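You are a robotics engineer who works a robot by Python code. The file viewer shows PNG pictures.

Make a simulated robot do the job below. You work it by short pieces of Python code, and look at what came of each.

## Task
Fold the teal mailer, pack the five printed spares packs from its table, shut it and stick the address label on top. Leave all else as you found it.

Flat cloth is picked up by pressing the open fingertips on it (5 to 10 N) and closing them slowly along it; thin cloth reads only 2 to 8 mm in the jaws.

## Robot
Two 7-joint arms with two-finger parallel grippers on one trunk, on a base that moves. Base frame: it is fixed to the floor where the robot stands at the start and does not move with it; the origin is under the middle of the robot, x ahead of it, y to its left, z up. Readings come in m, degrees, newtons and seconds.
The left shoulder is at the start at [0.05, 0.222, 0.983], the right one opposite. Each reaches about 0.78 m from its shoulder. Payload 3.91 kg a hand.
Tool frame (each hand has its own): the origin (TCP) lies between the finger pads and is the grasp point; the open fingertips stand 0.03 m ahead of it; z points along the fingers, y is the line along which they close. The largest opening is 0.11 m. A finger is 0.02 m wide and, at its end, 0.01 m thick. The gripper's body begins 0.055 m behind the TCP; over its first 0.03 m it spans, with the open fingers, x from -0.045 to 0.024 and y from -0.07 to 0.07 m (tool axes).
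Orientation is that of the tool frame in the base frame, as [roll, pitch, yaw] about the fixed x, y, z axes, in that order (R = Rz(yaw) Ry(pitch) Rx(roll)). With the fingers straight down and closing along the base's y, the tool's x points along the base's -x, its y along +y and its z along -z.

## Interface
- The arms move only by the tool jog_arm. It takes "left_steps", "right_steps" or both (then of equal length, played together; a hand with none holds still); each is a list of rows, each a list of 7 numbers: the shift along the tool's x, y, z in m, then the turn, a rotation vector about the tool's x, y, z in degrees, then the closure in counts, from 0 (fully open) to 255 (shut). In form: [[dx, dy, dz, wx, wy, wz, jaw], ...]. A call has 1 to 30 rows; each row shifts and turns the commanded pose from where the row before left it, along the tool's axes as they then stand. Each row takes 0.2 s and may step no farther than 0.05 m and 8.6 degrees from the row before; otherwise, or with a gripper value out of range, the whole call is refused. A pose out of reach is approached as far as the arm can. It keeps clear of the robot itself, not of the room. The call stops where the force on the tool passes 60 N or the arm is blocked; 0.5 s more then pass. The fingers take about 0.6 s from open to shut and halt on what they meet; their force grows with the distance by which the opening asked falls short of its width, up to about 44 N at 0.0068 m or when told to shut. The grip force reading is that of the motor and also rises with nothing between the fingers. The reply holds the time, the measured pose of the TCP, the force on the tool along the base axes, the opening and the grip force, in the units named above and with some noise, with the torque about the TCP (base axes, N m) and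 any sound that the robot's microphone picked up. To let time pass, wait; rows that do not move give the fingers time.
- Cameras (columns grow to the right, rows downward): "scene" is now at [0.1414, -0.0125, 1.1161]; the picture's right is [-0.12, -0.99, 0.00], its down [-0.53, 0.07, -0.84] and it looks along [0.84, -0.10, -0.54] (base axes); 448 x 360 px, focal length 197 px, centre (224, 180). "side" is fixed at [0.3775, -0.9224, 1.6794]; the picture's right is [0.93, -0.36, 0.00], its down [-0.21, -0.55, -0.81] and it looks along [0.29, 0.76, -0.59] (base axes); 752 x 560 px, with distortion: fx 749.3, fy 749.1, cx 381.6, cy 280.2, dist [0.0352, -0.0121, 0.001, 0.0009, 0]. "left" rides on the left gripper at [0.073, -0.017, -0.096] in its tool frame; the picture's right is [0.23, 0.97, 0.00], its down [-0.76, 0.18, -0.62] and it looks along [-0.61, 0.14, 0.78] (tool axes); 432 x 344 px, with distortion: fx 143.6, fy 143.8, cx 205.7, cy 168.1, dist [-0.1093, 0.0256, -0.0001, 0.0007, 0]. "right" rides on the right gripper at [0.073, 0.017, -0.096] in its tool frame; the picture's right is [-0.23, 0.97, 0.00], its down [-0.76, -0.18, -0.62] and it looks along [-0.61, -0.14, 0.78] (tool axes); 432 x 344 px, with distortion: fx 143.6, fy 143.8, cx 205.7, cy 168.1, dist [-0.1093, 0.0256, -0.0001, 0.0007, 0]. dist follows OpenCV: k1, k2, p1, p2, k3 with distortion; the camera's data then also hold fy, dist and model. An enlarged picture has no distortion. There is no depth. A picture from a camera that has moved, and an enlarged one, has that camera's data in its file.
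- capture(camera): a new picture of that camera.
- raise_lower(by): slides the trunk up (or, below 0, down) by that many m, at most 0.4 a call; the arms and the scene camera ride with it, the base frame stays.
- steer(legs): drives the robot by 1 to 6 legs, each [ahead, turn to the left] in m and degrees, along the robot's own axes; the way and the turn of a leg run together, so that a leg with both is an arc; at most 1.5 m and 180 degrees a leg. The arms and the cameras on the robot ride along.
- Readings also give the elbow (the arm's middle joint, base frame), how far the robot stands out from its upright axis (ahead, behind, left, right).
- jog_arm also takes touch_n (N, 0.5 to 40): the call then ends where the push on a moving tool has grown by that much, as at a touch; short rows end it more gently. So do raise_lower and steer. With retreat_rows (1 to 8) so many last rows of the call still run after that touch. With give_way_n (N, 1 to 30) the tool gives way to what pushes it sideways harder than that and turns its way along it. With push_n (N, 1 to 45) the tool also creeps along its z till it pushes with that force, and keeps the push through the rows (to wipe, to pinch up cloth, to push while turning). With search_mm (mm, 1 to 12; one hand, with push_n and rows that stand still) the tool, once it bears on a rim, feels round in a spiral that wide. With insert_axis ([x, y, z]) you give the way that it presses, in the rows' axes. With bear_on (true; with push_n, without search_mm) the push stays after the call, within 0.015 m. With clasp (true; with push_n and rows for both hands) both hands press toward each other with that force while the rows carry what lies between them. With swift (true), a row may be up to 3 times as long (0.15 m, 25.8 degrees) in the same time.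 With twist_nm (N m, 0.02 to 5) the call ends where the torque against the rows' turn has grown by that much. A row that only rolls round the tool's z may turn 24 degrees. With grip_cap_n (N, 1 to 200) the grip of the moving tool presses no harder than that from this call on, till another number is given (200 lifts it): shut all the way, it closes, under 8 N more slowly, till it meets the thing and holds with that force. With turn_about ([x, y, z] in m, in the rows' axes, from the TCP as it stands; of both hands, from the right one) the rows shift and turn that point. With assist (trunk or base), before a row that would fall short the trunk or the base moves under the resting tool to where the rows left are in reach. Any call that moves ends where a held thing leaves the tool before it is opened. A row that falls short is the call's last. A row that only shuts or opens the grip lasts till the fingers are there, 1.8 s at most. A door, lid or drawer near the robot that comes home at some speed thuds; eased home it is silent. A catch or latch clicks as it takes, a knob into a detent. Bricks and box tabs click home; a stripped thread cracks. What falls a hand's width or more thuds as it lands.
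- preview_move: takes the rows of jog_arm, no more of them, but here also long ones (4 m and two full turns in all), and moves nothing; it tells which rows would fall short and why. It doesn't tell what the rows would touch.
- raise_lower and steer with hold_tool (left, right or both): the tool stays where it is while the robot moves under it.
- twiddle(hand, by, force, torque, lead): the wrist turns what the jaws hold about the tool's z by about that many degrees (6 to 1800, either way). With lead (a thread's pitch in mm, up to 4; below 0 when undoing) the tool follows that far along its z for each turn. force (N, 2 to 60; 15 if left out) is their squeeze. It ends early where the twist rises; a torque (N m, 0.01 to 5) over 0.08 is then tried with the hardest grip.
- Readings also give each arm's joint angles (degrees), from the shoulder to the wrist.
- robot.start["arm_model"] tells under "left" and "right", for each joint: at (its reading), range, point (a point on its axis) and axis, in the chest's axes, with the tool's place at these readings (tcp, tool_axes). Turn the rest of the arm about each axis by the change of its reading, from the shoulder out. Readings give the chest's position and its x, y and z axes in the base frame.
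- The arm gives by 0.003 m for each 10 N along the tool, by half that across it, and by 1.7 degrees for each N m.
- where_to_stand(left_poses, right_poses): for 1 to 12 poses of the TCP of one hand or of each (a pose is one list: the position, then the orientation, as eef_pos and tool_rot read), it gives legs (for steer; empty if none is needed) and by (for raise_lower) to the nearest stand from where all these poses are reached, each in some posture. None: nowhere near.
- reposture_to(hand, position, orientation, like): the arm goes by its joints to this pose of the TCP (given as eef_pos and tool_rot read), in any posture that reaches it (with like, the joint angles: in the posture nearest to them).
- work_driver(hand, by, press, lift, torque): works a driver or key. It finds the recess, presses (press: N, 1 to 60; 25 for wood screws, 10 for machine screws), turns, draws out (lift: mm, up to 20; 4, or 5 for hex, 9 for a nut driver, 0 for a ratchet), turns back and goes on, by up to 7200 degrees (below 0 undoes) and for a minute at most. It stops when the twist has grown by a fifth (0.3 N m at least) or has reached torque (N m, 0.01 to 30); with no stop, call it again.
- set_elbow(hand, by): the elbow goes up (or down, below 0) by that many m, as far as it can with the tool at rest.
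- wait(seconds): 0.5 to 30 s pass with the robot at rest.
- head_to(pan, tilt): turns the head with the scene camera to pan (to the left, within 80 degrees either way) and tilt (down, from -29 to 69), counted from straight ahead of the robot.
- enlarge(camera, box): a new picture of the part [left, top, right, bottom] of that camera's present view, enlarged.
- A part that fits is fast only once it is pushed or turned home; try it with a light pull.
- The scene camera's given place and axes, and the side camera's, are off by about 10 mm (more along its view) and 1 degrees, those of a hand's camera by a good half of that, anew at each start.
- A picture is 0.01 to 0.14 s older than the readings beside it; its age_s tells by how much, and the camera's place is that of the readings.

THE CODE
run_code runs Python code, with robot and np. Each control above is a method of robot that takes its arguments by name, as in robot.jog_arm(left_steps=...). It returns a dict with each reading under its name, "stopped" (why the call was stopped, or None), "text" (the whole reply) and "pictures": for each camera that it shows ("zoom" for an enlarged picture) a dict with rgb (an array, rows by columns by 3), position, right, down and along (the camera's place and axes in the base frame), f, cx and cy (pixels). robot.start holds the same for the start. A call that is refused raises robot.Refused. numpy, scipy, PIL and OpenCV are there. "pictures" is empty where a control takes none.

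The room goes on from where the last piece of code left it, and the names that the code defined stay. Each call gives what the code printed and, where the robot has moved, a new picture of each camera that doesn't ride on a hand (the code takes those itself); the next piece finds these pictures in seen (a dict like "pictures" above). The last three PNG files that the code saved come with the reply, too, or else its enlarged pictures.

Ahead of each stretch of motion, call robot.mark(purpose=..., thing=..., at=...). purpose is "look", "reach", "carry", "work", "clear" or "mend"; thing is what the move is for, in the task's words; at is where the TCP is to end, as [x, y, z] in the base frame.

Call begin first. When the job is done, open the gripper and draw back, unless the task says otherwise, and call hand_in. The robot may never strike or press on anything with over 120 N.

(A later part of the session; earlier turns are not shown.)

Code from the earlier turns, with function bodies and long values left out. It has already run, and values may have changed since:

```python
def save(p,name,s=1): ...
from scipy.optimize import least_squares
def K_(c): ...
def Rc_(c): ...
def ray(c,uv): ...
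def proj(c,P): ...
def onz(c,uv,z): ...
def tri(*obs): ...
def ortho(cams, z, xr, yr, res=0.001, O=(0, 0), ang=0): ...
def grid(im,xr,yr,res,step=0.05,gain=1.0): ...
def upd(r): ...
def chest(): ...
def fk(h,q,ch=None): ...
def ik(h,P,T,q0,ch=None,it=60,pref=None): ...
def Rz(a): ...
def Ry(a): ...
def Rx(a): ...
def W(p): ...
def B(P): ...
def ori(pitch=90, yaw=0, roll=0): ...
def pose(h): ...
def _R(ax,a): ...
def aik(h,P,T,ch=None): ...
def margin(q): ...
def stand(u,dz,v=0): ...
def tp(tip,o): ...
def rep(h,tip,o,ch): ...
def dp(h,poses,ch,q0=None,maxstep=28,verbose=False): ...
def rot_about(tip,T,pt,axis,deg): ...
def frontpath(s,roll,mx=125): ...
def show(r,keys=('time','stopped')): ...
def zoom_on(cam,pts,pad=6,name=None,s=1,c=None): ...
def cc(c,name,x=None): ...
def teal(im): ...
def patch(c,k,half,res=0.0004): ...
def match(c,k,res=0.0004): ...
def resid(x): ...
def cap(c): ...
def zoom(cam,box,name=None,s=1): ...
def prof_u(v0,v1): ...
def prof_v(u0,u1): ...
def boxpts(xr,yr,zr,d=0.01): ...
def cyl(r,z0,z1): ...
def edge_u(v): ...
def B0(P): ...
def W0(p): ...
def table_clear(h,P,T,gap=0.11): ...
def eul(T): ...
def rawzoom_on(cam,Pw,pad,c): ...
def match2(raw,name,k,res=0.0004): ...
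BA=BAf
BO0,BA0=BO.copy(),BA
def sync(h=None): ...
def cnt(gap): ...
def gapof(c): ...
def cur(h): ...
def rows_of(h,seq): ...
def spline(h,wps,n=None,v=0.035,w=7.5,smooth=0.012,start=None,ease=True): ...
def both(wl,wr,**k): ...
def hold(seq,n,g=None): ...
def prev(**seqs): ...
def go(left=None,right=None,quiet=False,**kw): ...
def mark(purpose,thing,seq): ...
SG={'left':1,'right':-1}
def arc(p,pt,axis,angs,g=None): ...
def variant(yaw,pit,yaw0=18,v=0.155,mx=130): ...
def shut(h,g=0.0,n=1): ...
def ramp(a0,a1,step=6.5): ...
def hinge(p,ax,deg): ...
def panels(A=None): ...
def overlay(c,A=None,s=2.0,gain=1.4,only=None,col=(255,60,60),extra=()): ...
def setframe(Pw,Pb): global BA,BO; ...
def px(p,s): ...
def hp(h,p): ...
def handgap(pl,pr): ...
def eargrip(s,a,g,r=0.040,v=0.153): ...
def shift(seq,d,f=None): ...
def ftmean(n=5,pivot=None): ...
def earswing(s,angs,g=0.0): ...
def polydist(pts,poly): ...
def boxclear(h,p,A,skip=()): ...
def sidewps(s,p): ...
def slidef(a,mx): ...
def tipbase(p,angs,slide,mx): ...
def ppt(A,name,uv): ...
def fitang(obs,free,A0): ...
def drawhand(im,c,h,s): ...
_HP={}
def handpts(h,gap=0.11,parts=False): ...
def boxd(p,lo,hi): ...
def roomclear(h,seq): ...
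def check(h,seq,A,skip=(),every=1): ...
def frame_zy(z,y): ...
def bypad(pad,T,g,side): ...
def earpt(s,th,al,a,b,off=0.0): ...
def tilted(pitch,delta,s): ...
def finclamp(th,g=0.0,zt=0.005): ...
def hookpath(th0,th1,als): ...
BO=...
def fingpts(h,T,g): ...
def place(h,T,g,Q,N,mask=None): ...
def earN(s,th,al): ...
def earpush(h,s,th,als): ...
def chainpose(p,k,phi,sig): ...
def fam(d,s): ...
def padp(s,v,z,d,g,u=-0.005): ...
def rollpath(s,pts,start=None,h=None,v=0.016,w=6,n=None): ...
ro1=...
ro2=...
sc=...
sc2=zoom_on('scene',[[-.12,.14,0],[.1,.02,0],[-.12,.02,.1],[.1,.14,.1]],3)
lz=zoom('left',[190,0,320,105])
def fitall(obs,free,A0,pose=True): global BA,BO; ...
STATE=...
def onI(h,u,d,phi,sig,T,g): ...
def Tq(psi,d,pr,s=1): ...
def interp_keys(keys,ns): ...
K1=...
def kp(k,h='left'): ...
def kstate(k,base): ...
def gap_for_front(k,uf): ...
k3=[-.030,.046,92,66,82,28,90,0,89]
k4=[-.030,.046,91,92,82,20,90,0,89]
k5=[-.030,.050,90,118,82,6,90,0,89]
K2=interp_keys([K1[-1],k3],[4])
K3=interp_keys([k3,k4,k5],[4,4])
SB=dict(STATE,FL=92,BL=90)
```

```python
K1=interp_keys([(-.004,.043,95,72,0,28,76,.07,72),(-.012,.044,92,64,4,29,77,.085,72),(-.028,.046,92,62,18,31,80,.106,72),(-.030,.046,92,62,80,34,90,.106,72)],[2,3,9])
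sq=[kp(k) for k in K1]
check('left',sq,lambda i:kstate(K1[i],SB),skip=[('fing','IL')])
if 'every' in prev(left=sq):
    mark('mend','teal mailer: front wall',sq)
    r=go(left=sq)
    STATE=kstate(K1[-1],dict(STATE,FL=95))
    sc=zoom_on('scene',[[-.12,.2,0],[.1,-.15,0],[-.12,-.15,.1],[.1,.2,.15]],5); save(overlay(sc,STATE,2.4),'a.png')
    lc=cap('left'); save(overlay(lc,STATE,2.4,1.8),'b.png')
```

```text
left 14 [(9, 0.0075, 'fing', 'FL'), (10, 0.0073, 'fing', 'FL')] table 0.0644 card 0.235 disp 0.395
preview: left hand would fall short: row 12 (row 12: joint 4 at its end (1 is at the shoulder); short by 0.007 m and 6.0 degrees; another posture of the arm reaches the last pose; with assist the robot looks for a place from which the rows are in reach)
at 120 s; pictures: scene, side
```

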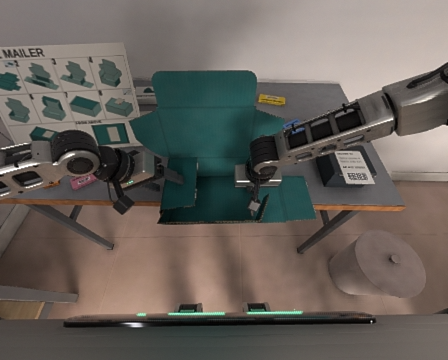

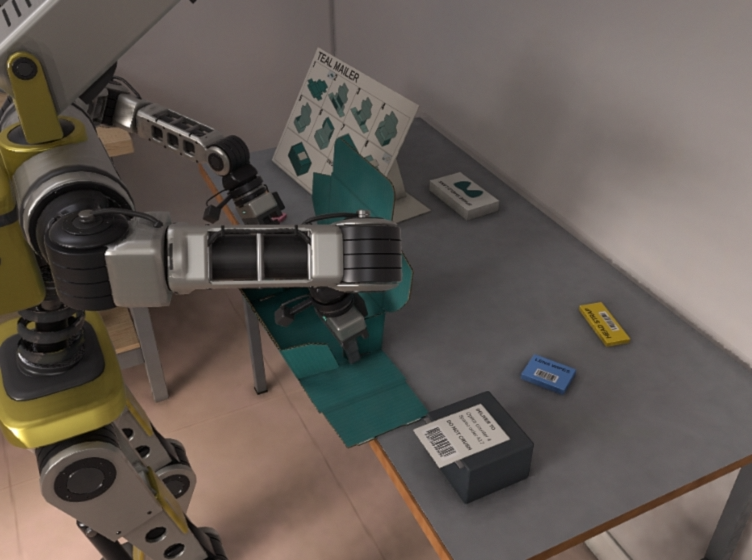

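```python
K1=interp_keys([(-.004,.043,95,72,0,28,76,.07,72),(-.012,.044,92,64,4,29,77,.085,72),(-.028,.046,92,62,18,30,80,.106,72),(-.030,.046,92,64,80,27,90,.106,72)],[2,3,9])
k3=[-.030,.046,92,80,82,29,90,0,89]; k3[7]=gap_for_front(k3,-0.0818)
K2=interp_keys([K1[-1],[-.030,.046,92,67,81,28,90,0.078,77],k3],[2,3])
sq=[kp(k) for k in K1]
check('left',sq,lambda i:kstate(K1[i],SB),skip=[('fing','IL')]); print([(p[0]+p[2]/2*p[1][:,1]).round(3).tolist() for p in map(kp,K2)])
if 'every' in prev(left=sq+[kp(k) for k in K2]):
    mark('mend','teal mailer: front wall',sq)
    r=go(left=sq)
    STATE=kstate(K1[-1],dict(STATE,FL=95))
    sc=zoom_on('scene',[[-.12,.2,0],[.1,-.15,0],[-.12,-.15,.1],[.1,.2,.15]],5); save(overlay(sc,STATE,2.4),'a.png')
    lc=cap('left'); save(overlay(lc,STATE,2.4,1.8),'b.png')
```

```text
left 14 [] table 0.0644 card 0.235 disp 0.391
[[-0.11, 0.09, 0.07], [-0.098, 0.086, 0.075], [-0.093, 0.083, 0.073], [-0.088, 0.08, 0.071], [-0.083, 0.078, 0.069]]
preview: every row is in reach
t 123.0 stopped None
 l tip [-0.0784  0.0851  0.0923] z [ 0.45 -0.08 -0.89] F [ 0.1 -0.2  1.9] M [-0.04 -0.1   0.04] gap 0.1059 gf 0.1 q [ 32  43 -69 143  20 -98 161]
 r tip [ 0.024  -0.1196  0.0052] z [ 0.22 -0.   -0.98] F [-0.  -2.5 10.4] M [0.21 0.12 0.15] gap 0.0022 gf 43.7 q [  87   22 -126  103   62  -55   93]
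  * left joints allow a turn about the tool's z of: [360.0, -60.0]
  ! left off by [-0.0019 -0.      0.0026] 0.5 deg
at 123 s; pictures: scene, side, a.png, b.png
```

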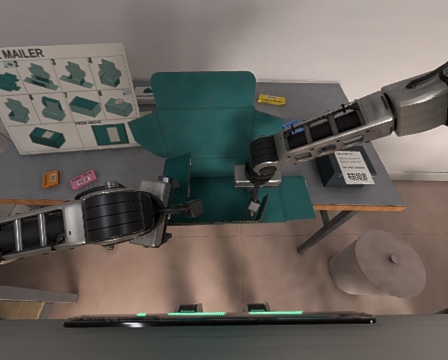

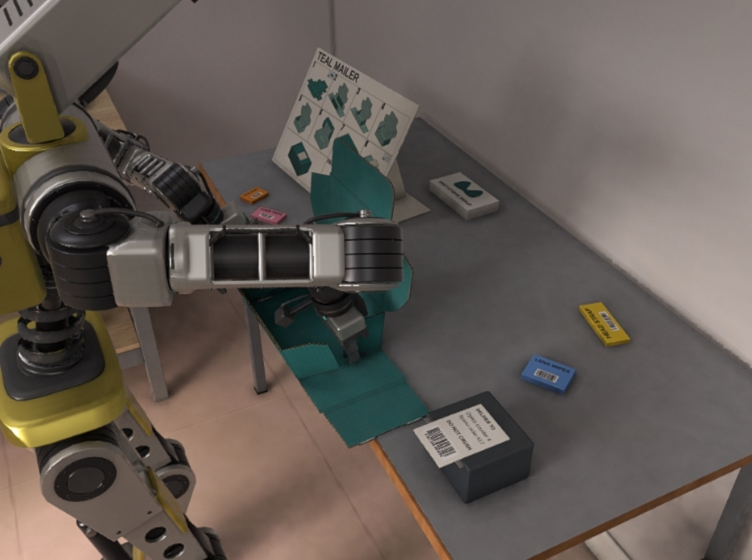

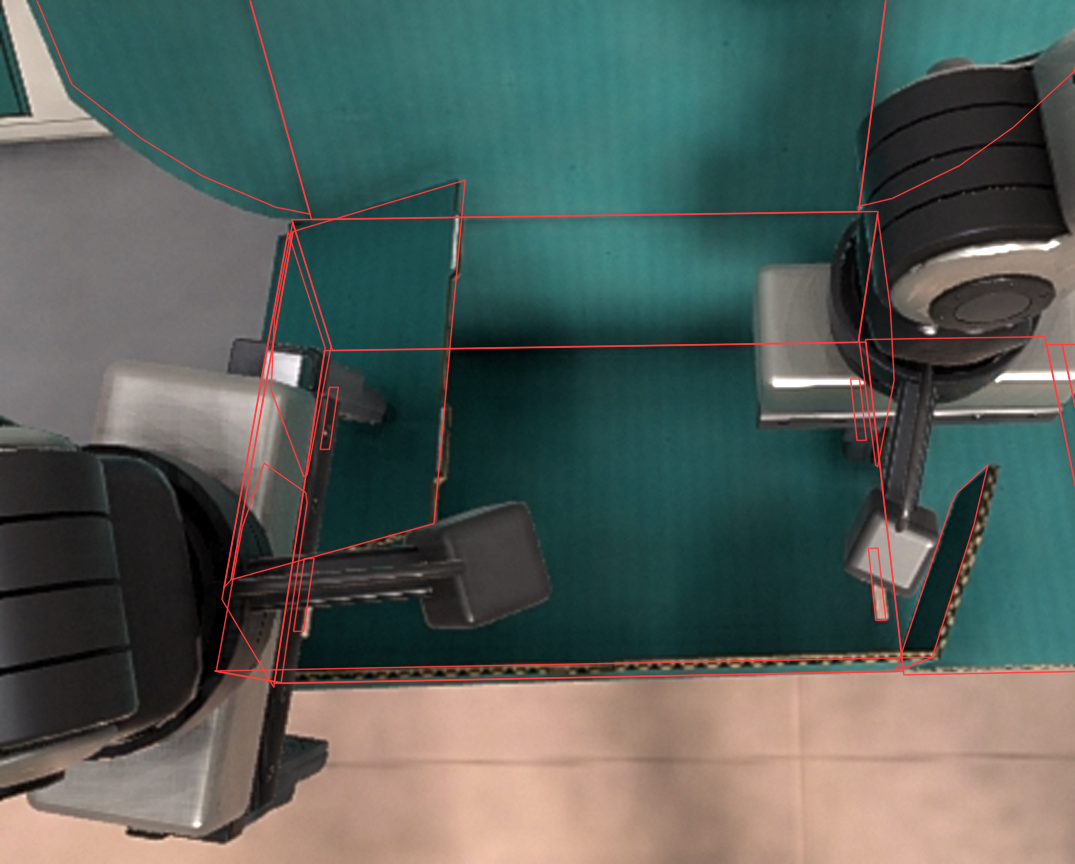

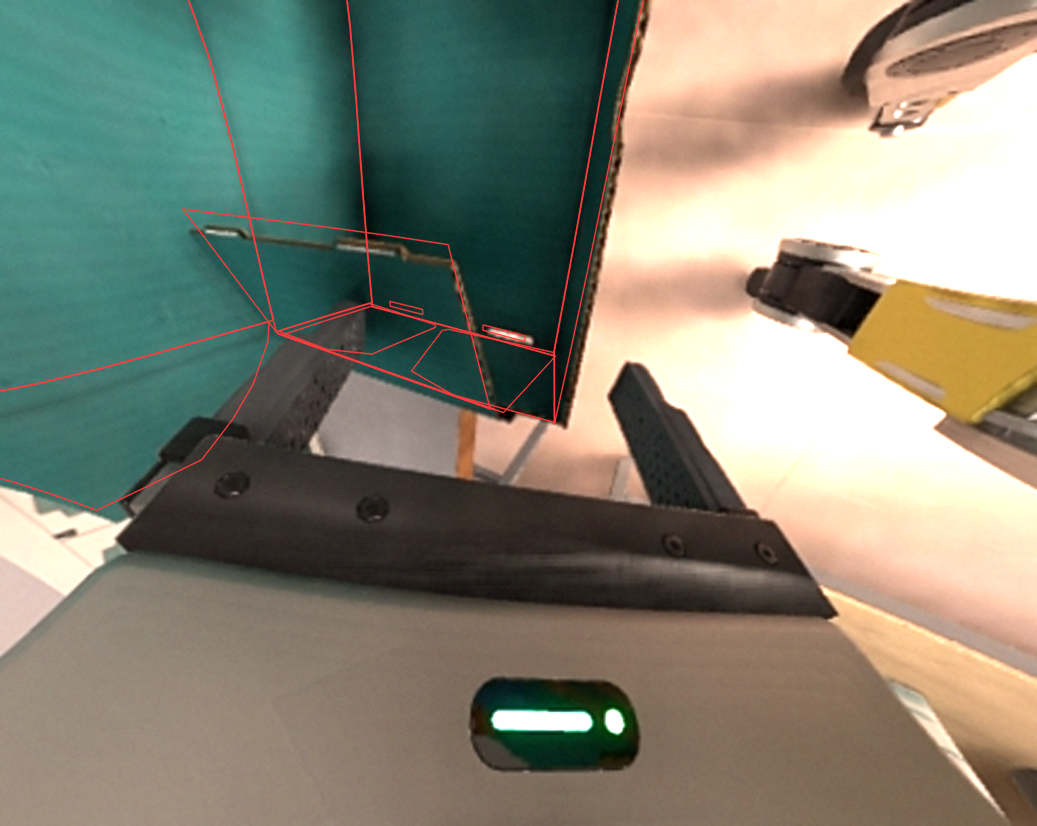

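```python
sync('left')
k4=[-.030,.046,91,96,82,20,90,0,89]; k4[7]=gap_for_front(k4,-0.0812)
k5=[-.030,.050,90,120,82,6,90,0,89]; k5[7]=gap_for_front(k5,-0.0812)
K3=interp_keys([k3,k4,k5],[3,5])
sq=[kp(k) for k in K2]; g=sq[-1][2]
for k in K3:
    p=kp(k)
    if abs(p[2]-g)>0.0034: g=p[2]
    sq.append((p[0]+(p[2]-g)/2*p[1][:,1],p[1],g))
print([round(p[2],4) for p in sq])
mark('work','teal mailer: front wall and left inner wall',sq)
r=go(left=sq,touch_n=9)
STATE=kstate(k5,dict(STATE,FL=90))
sc=zoom_on('scene',[[-.12,.2,0],[.1,-.15,0],[-.12,-.15,.1],[.1,.2,.15]],5); save(overlay(sc,STATE,2.4),'a.png')
lc=cap('left'); save(overlay(lc,STATE,2.4,1.8),'b.png')
```

```text
[np.float64(0.092), np.float64(0.078), np.float64(0.0725), np.float64(0.0669), np.float64(0.0614), np.float64(0.0614), np.float64(0.0614), np.float64(0.0565), np.float64(0.0565), np.float64(0.0565), np.float64(0.0565), np.float64(0.0565), np.float64(0.0565)]
t 126.2 stopped None
 l tip [-0.0537  0.0751  0.0672] z [ 0.1  -0.02 -0.99] F [-2.  -1.4  2.5] M [-0.   -0.03  0.01] gap 0.0566 gf 0.1 q [  38   34  -61  123   46 -104  154]
 r tip [ 0.0246 -0.1185  0.0054] z [ 0.22 -0.   -0.98] F [ 1.2 -3.1 10.2] M [ 0.16  0.14 -0.11] gap 0.0022 gf 44.3 q [  87   22 -125  103   62  -55   93]
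  * left joints allow a turn about the tool's z of: [350.0, -30.0]
  ! left off by [0.0011 0.0009 0.0015] 0.3 deg
at 126 s; pictures: scene, side, a.png, b.png
```

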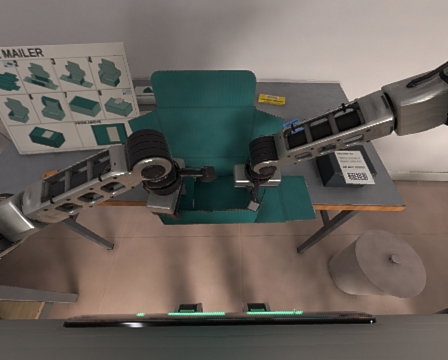

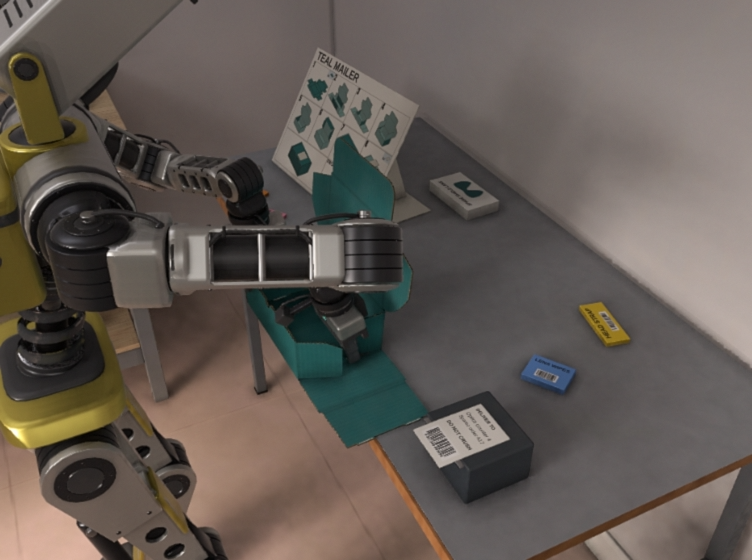

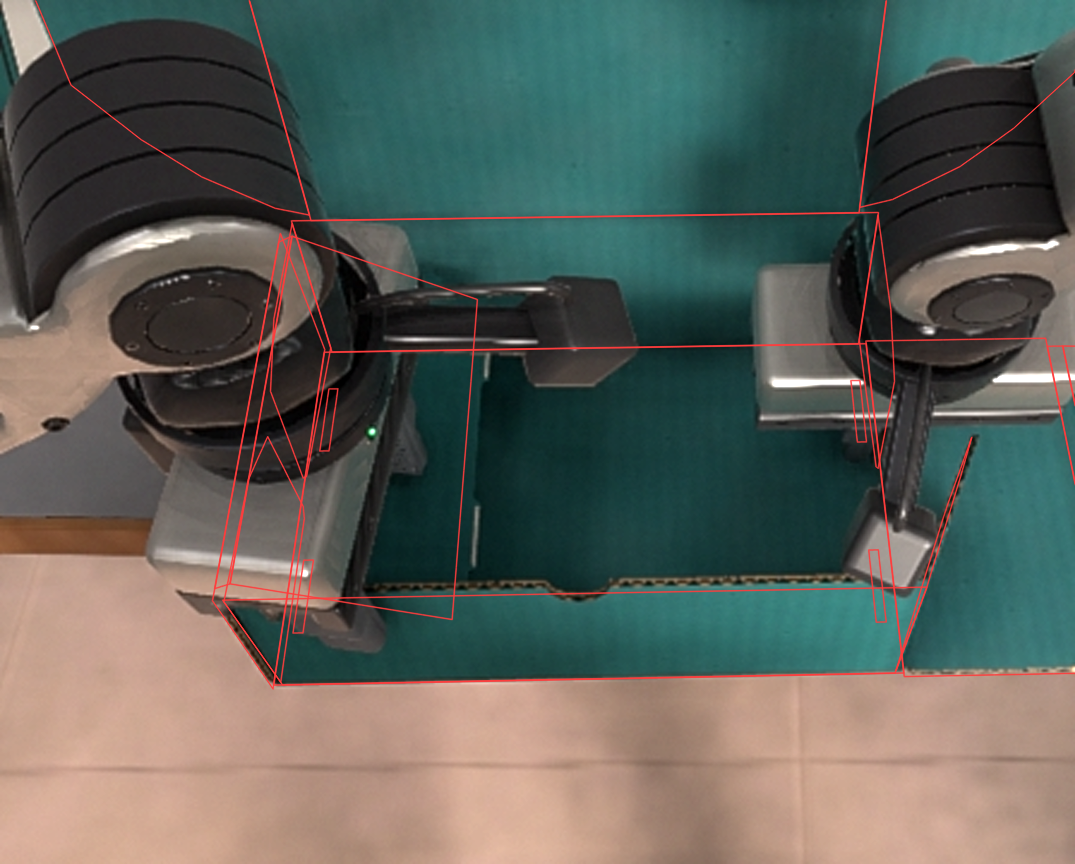

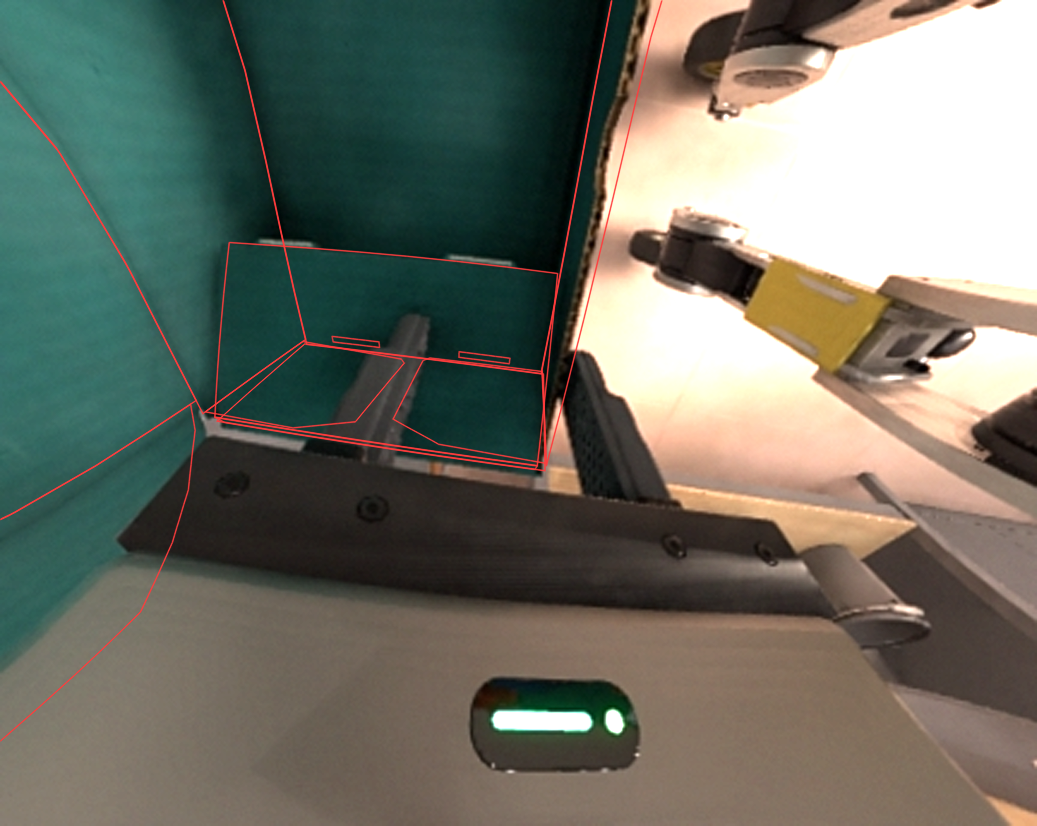

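```python
K4=interp_keys([k5[:7]+[0.0565,89],[-.030,.050,90,122,74,5,89,0.092,86],[-.028,.052,90,122,22,2,80,0.092,85],[-.026,.052,90,123,4,0,76,0.070,85]],[2,7,3])
def straddle(h,u,d,sig,vo=0.1256):
    s=SG[h]; p=onI(h,u,d,90,sig,fam(0,s),0.05); inner=p[0]-s*0.025*p[1][:,1]; g=vo-s*inner[1]
    return (inner+s*g/2*p[1][:,1],p[1],g)
dn=[straddle('left',u,d,sg) for u,d,sg in ((-.025,.053,125),(-.024,.056,133),(-.023,.060,142),(-.022,.063,150),(-.021,.066,158),(-.02,.068,165),(-.02,.069,171))]
print([(p[0].round(4).tolist(),round(p[2],4)) for p in dn])
sq=[kp(k) for k in K4]
check('left',sq,lambda i:kstate(K4[i],dict(STATE)),skip=[('fing','IL')])
if 'every' in prev(left=sq+dn):
    mark('work','teal mailer: left inner wall',dn)
    r=go(left=sq+dn[:1],quiet=True)
    r=go(left=dn[1:],touch_n=12)
    STATE.update(SL=85,IL=85,F=86)
    sc=zoom_on('scene',[[-.12,.2,0],[.1,-.15,0],[-.12,-.15,.1],[.1,.2,.15]],5); save(overlay(sc,STATE,2.4),'a.png')
    lc=cap('left'); save(overlay(lc,STATE,2.4,1.8),'b.png')
```

```text
[([-0.025, 0.0987, 0.0599], np.float64(0.0538)), ([-0.024, 0.0997, 0.0512], np.float64(0.0518)), ([-0.023, 0.1015, 0.0411], np.float64(0.0481)), ([-0.022, 0.1042, 0.0328], np.float64(0.0428)), ([-0.021, 0.1076, 0.0253], np.float64(0.036)), ([-0.02, 0.1112, 0.02], np.float64(0.0288)), ([-0.02, 0.1147, 0.0169], np.float64(0.0218))]
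left 12 [] table 0.0628 card 0.254 disp 0.353
preview: every row is in reach
  ! left off by [0.0011 0.0019 0.0013] 0.1 deg
t 130.8 stopped stopped in row 3 (left hand): the force on the tool changed by as much as was asked; the commanded pose now lies on the row's line, as far along as the tool got
 l tip [-0.0199  0.1038  0.0449] z [ 0.25  0.01 -0.97] F [ 0.4 -0.6 -0.4] M [-0.12  0.01  0.  ] gap 0.0434 gf 1.6 q [ 50  43 -79 122  43 -88  77]
 r tip [ 0.0252 -0.1179  0.0061] z [ 0.22  0.   -0.98] F [0.  0.8 2.5] M [ 0.09  0.09 -0.01] gap 0.0022 gf 43.7 q [  87   22 -125  103   62  -55   93]
  * left joints allow a turn about the tool's z of: [280.0, -150.0]
  * stopped in row 3 (left hand): the force on the tool changed by as much as was asked; the commanded pose now lies on the row's line, as far along as the tool got
at 131 s; pictures: scene, side, a.png, b.png
```

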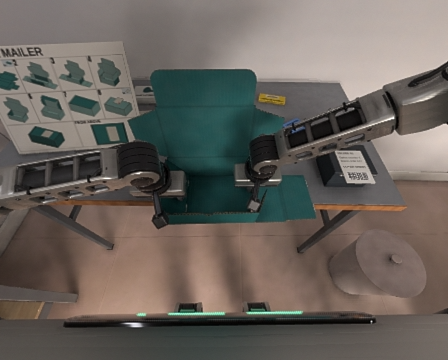

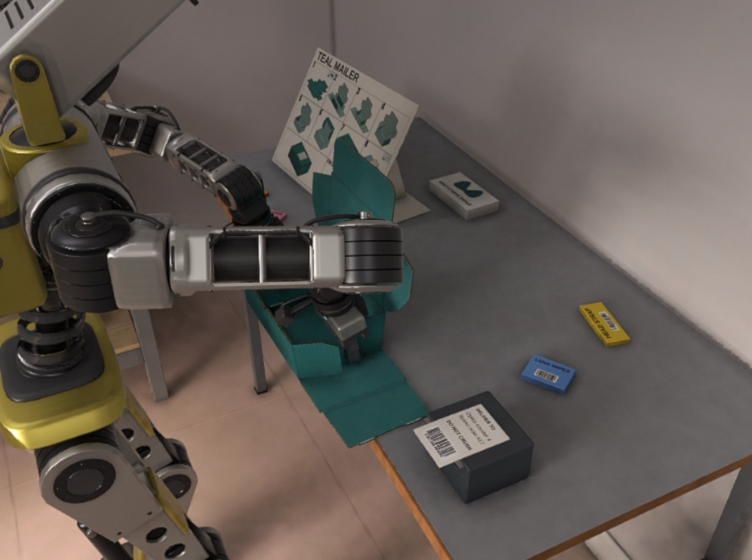

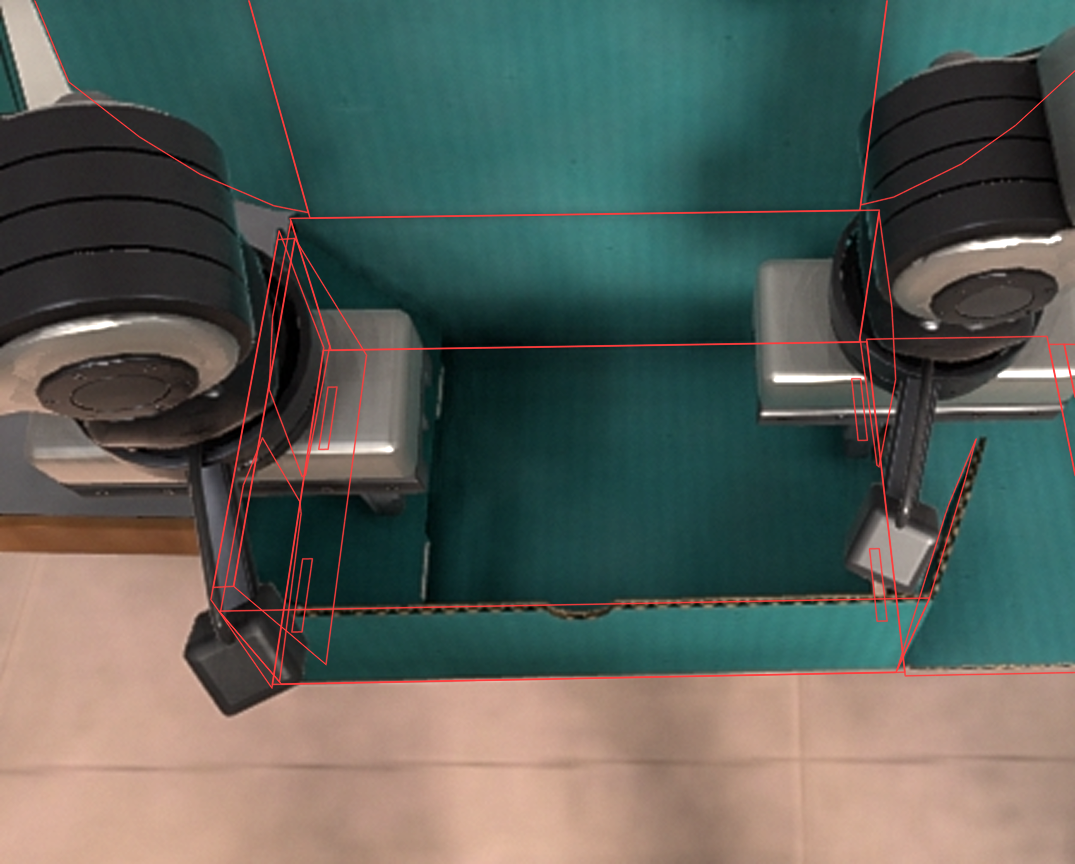

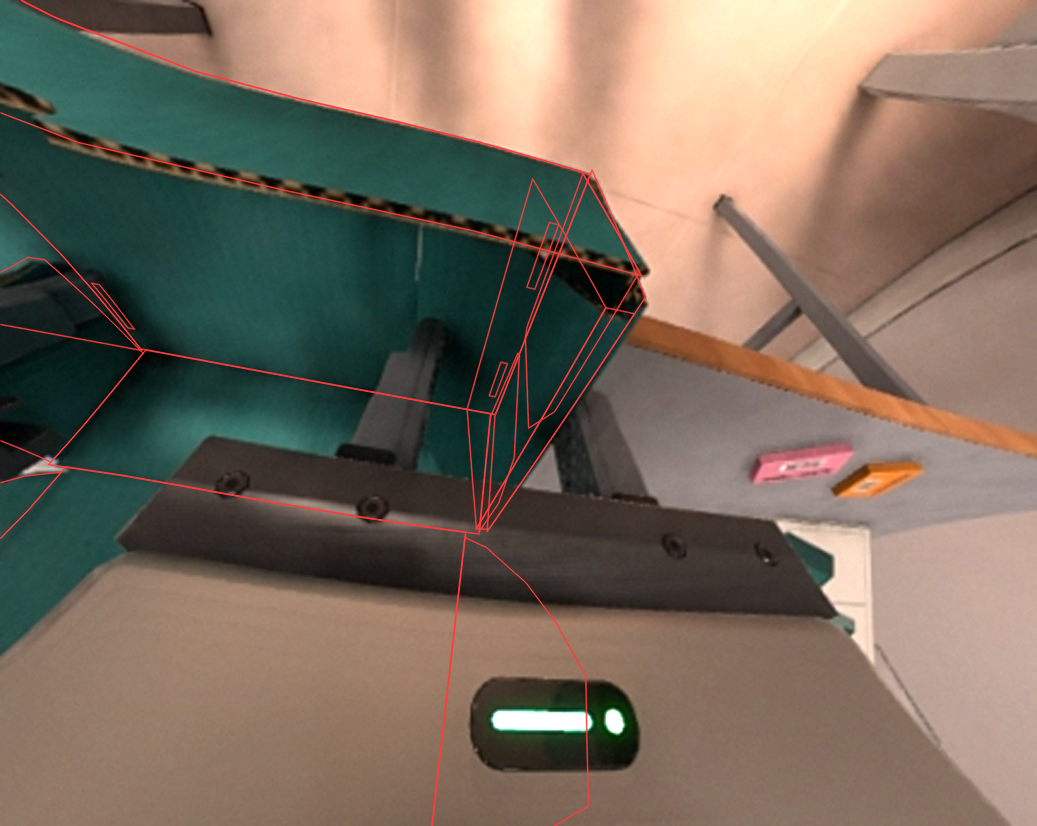

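```python
a=zoom('left',[205,70,290,150]); save(np.clip(a['rgb']*2.4,0,255).astype(np.uint8),'a.png',2.3)
b=zoom_on('scene',[[.04,.14,.09],[.1,.04,0],[.1,.14,.1]],4); save(np.clip(b['rgb']*2.2,0,255).astype(np.uint8),'b.png',2.2)
print(r['text'][:300])
```

```text
time: 130.8
left_eef_pos: [0.6004, 0.2106, 0.8738]
left_tool_rot: [179.7, 14.3, -172.6]
left_ft_force: [0.5, -0.5, -0.4]
left_torque: [-0.12, -0.01, 0.0]
left_finger_gap: 0.0434
left_gripper_force: 1.6
left_joint angles: [50.4, 42.8, -79.1, 121.9, 43.1, -87.6, 77.2]
left_elbow: [0.4409, 0.4704, 1.06
at 131 s; pictures: a.png, b.png
```

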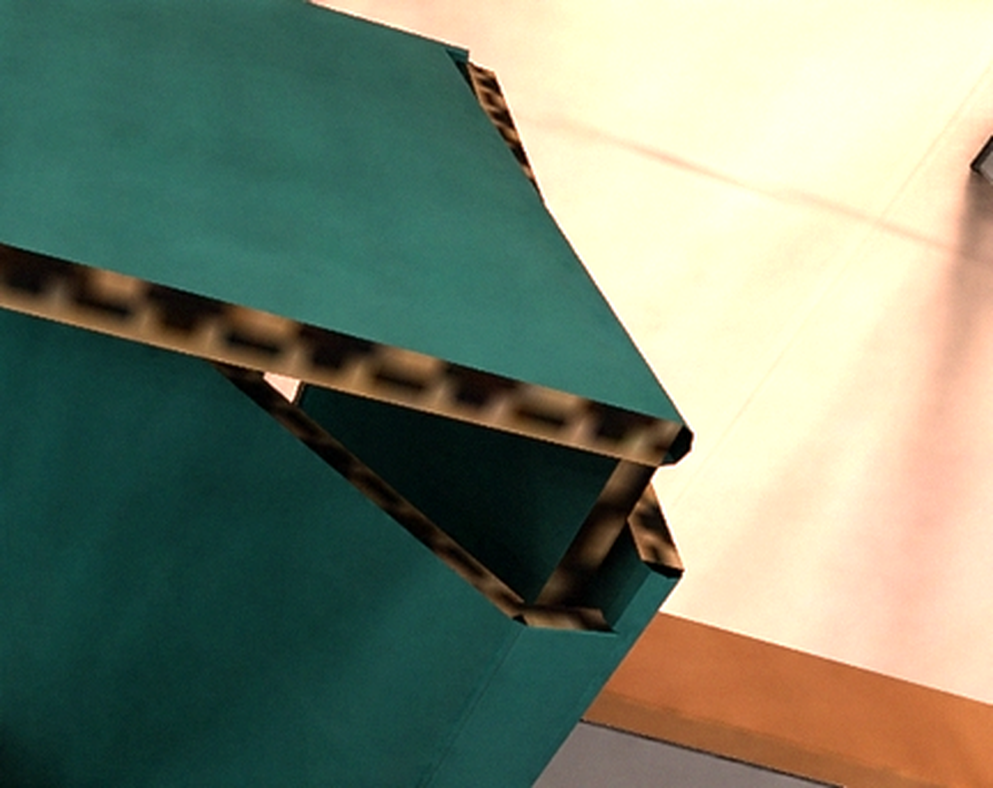

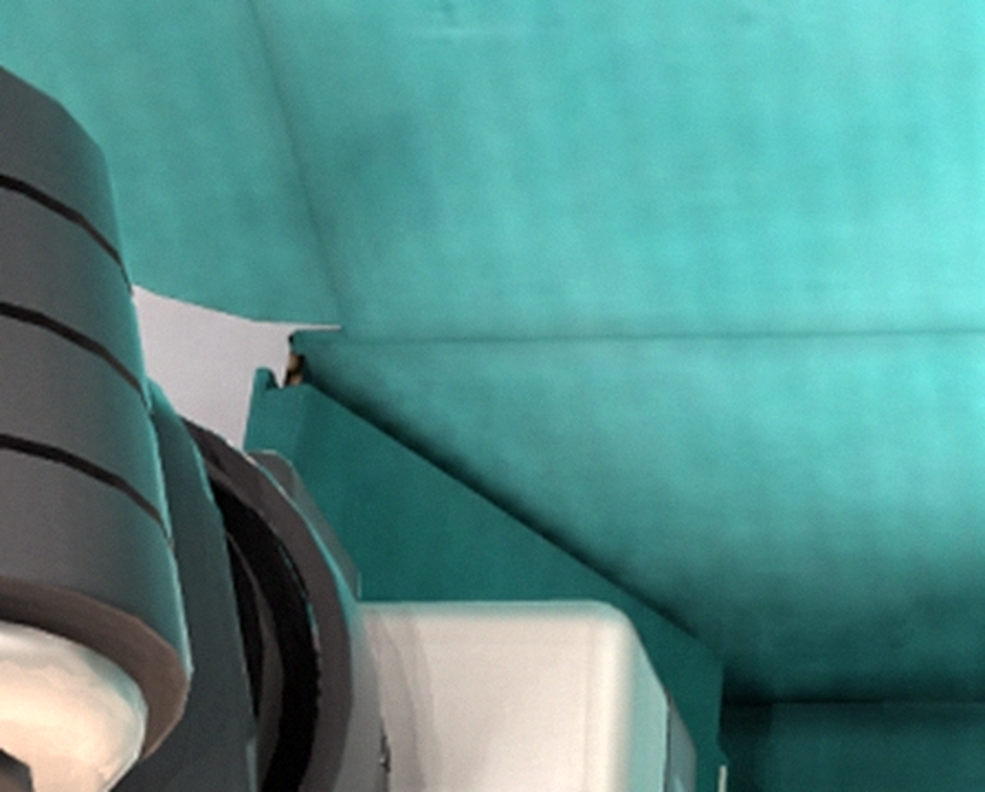

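```python
sync('right'); c=cur('right')
r=go(right=[(c[0],c[1],0.0)]*2,push_n=10,bear_on=True,quiet=True)
sync('left')
dn=[straddle('left',u,d,sg,0.1272) for u,d,sg in ((-.02,.060,146),(-.02,.063,152),(-.02,.066,158),(-.02,.068,164),(-.02,.069,170))]
print([round(p[2],4) for p in dn])
r=go(left=dn)
lc=cap('left'); save(overlay(lc,STATE,2.4,1.8),'b.png')
b=zoom_on('scene',[[-.09,.14,.09],[.1,.04,0],[.1,.14,.1],[-.09,.04,0]],4); save(np.clip(b['rgb']*2.2,0,255).astype(np.uint8),'a.png',2.2)
```

```text
[np.float64(0.0464), np.float64(0.0425), np.float64(0.0376), np.float64(0.0316), np.float64(0.0246)]
t 133.2 stopped None
 l tip [-0.0201  0.1147  0.0157] z [ 0.24 -0.   -0.97] F [ 0.7 -1.7 -0.2] M [-0.04 -0.01  0.04] gap 0.0241 gf 1.0 q [ 47  44 -80 119  40 -82  76]
 r tip [ 0.0253 -0.1183  0.006 ] z [ 0.22  0.   -0.98] F [-0.8 -1.7  9.3] M [0.03 0.18 0.02] gap 0.0022 gf 43.9 q [  87   22 -125  103   62  -55   93]
  * right_still pressing with: 10
  * left joints allow a turn about the tool's z of: [280.0, -150.0]
at 133 s; pictures: scene, side, b.png, a.png
```

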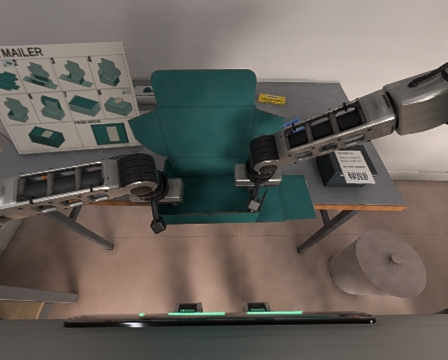

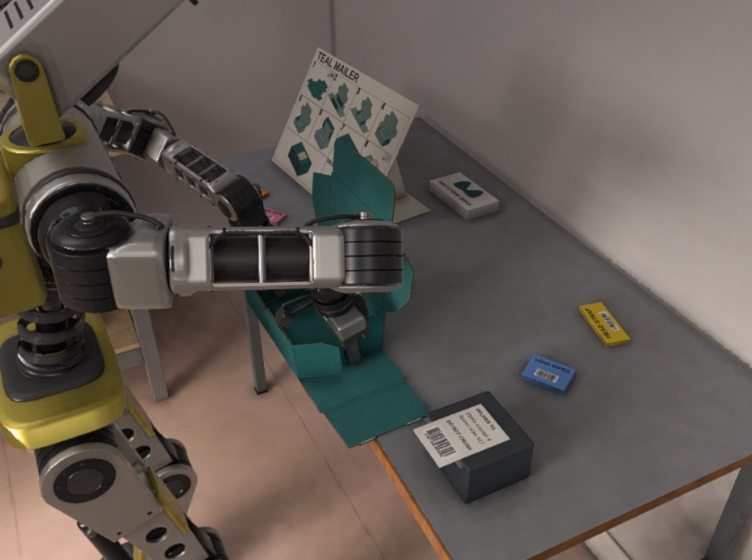

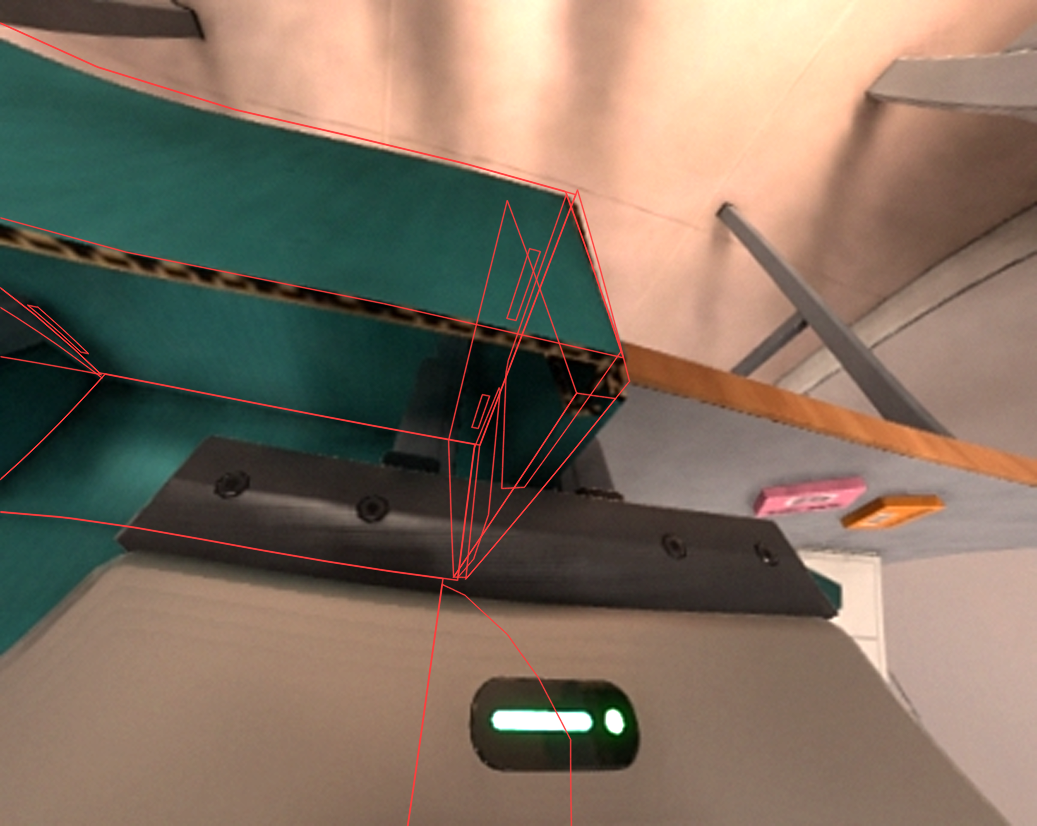

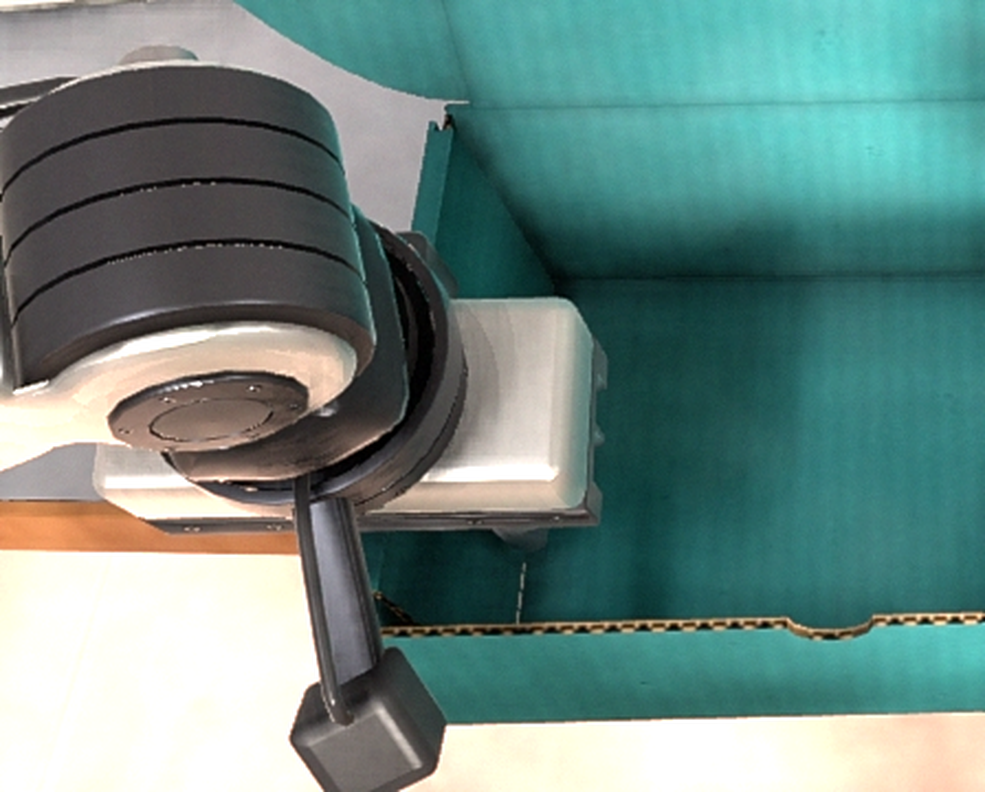

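```python
T=fam(0,1)
sq=[(np.array([-0.02,v,z]),T,g) for v,z,g in ((0.1172,0.015,0.019),(0.119,0.014,0.014),(0.1198,0.013,0.0085),(0.1198,0.013,0.0085))]
r=go(left=sq)
print([l for l in r['text'].split('\n') if 'sound' in l.lower() or 'click' in l.lower() or 'hear' in l.lower()])
b=zoom_on('scene',[[-.09,.14,.09],[.1,.04,0],[.1,.14,.1],[-.09,.04,0]],4); save(np.clip(b['rgb']*2.2,0,255).astype(np.uint8),'a.png',2.2)
```

```text
t 134.1 stopped None
 l tip [-0.0194  0.1208  0.0155] z [ 0.24 -0.   -0.97] F [-0.3 -0.1  7.4] M [ 0.02  0.17 -0.03] gap 0.0091 gf 8.7 q [ 47  45 -80 119  40 -82  75]
 r tip [ 0.0254 -0.1181  0.0061] z [ 0.22  0.   -0.98] F [ 0.2 -1.8  9.7] M [ 0.02  0.27 -0.03] gap 0.0022 gf 44.0 q [  87   22 -125  103   63  -55   93]
  * right_still pressing with: 10
  * left joints allow a turn about the tool's z of: [280.0, -160.0]
  ! left off by [0.0007 0.001  0.0026] 0.3 deg
[]
at 134 s; pictures: scene, side, a.png
```

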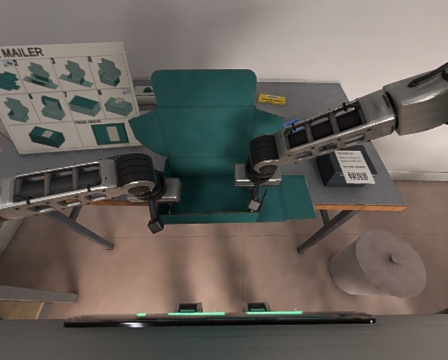

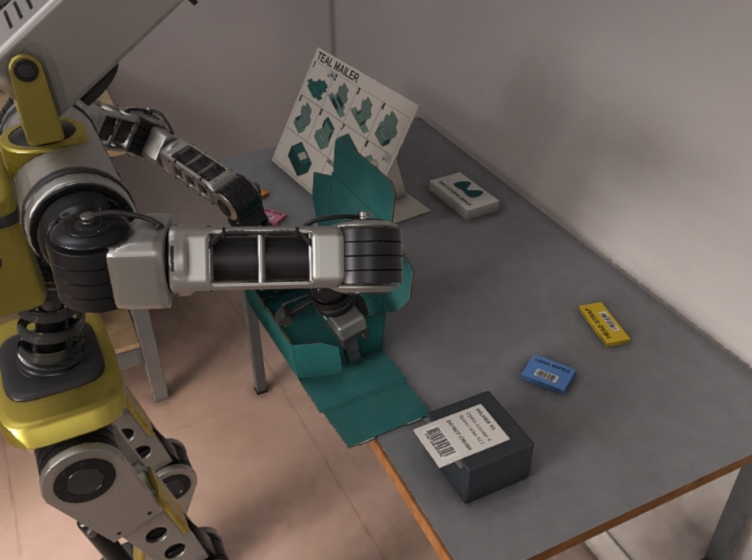

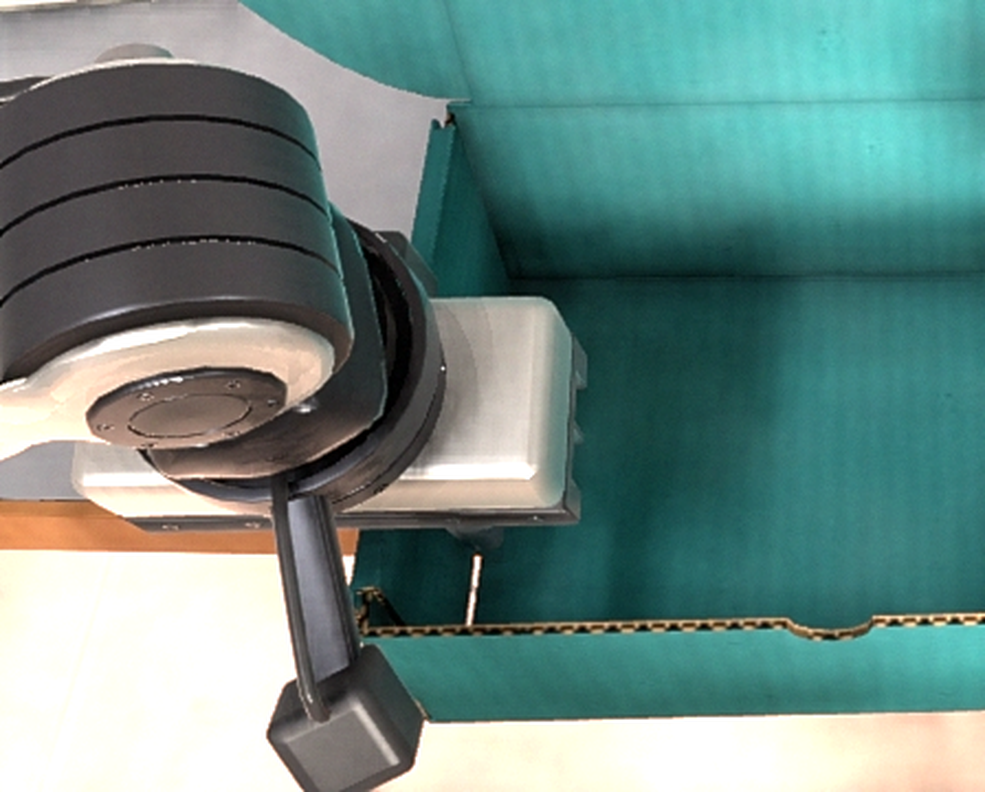

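```python
a=zoom('left',[215,125,290,195]); save(np.clip(a['rgb']*2.6,0,255).astype(np.uint8),'a.png',2.3)
b=zoom_on('scene',[[-.09,.13,.09],[-.03,.10,0],[-.09,.10,0]],3); save(np.clip(b['rgb']*2.2,0,255).astype(np.uint8),'b.png',2.0)
save(overlay(cap('right'),STATE,2.4,2.0),'c.png')
```

```text
at 134 s; pictures: a.png, b.png, c.png
```

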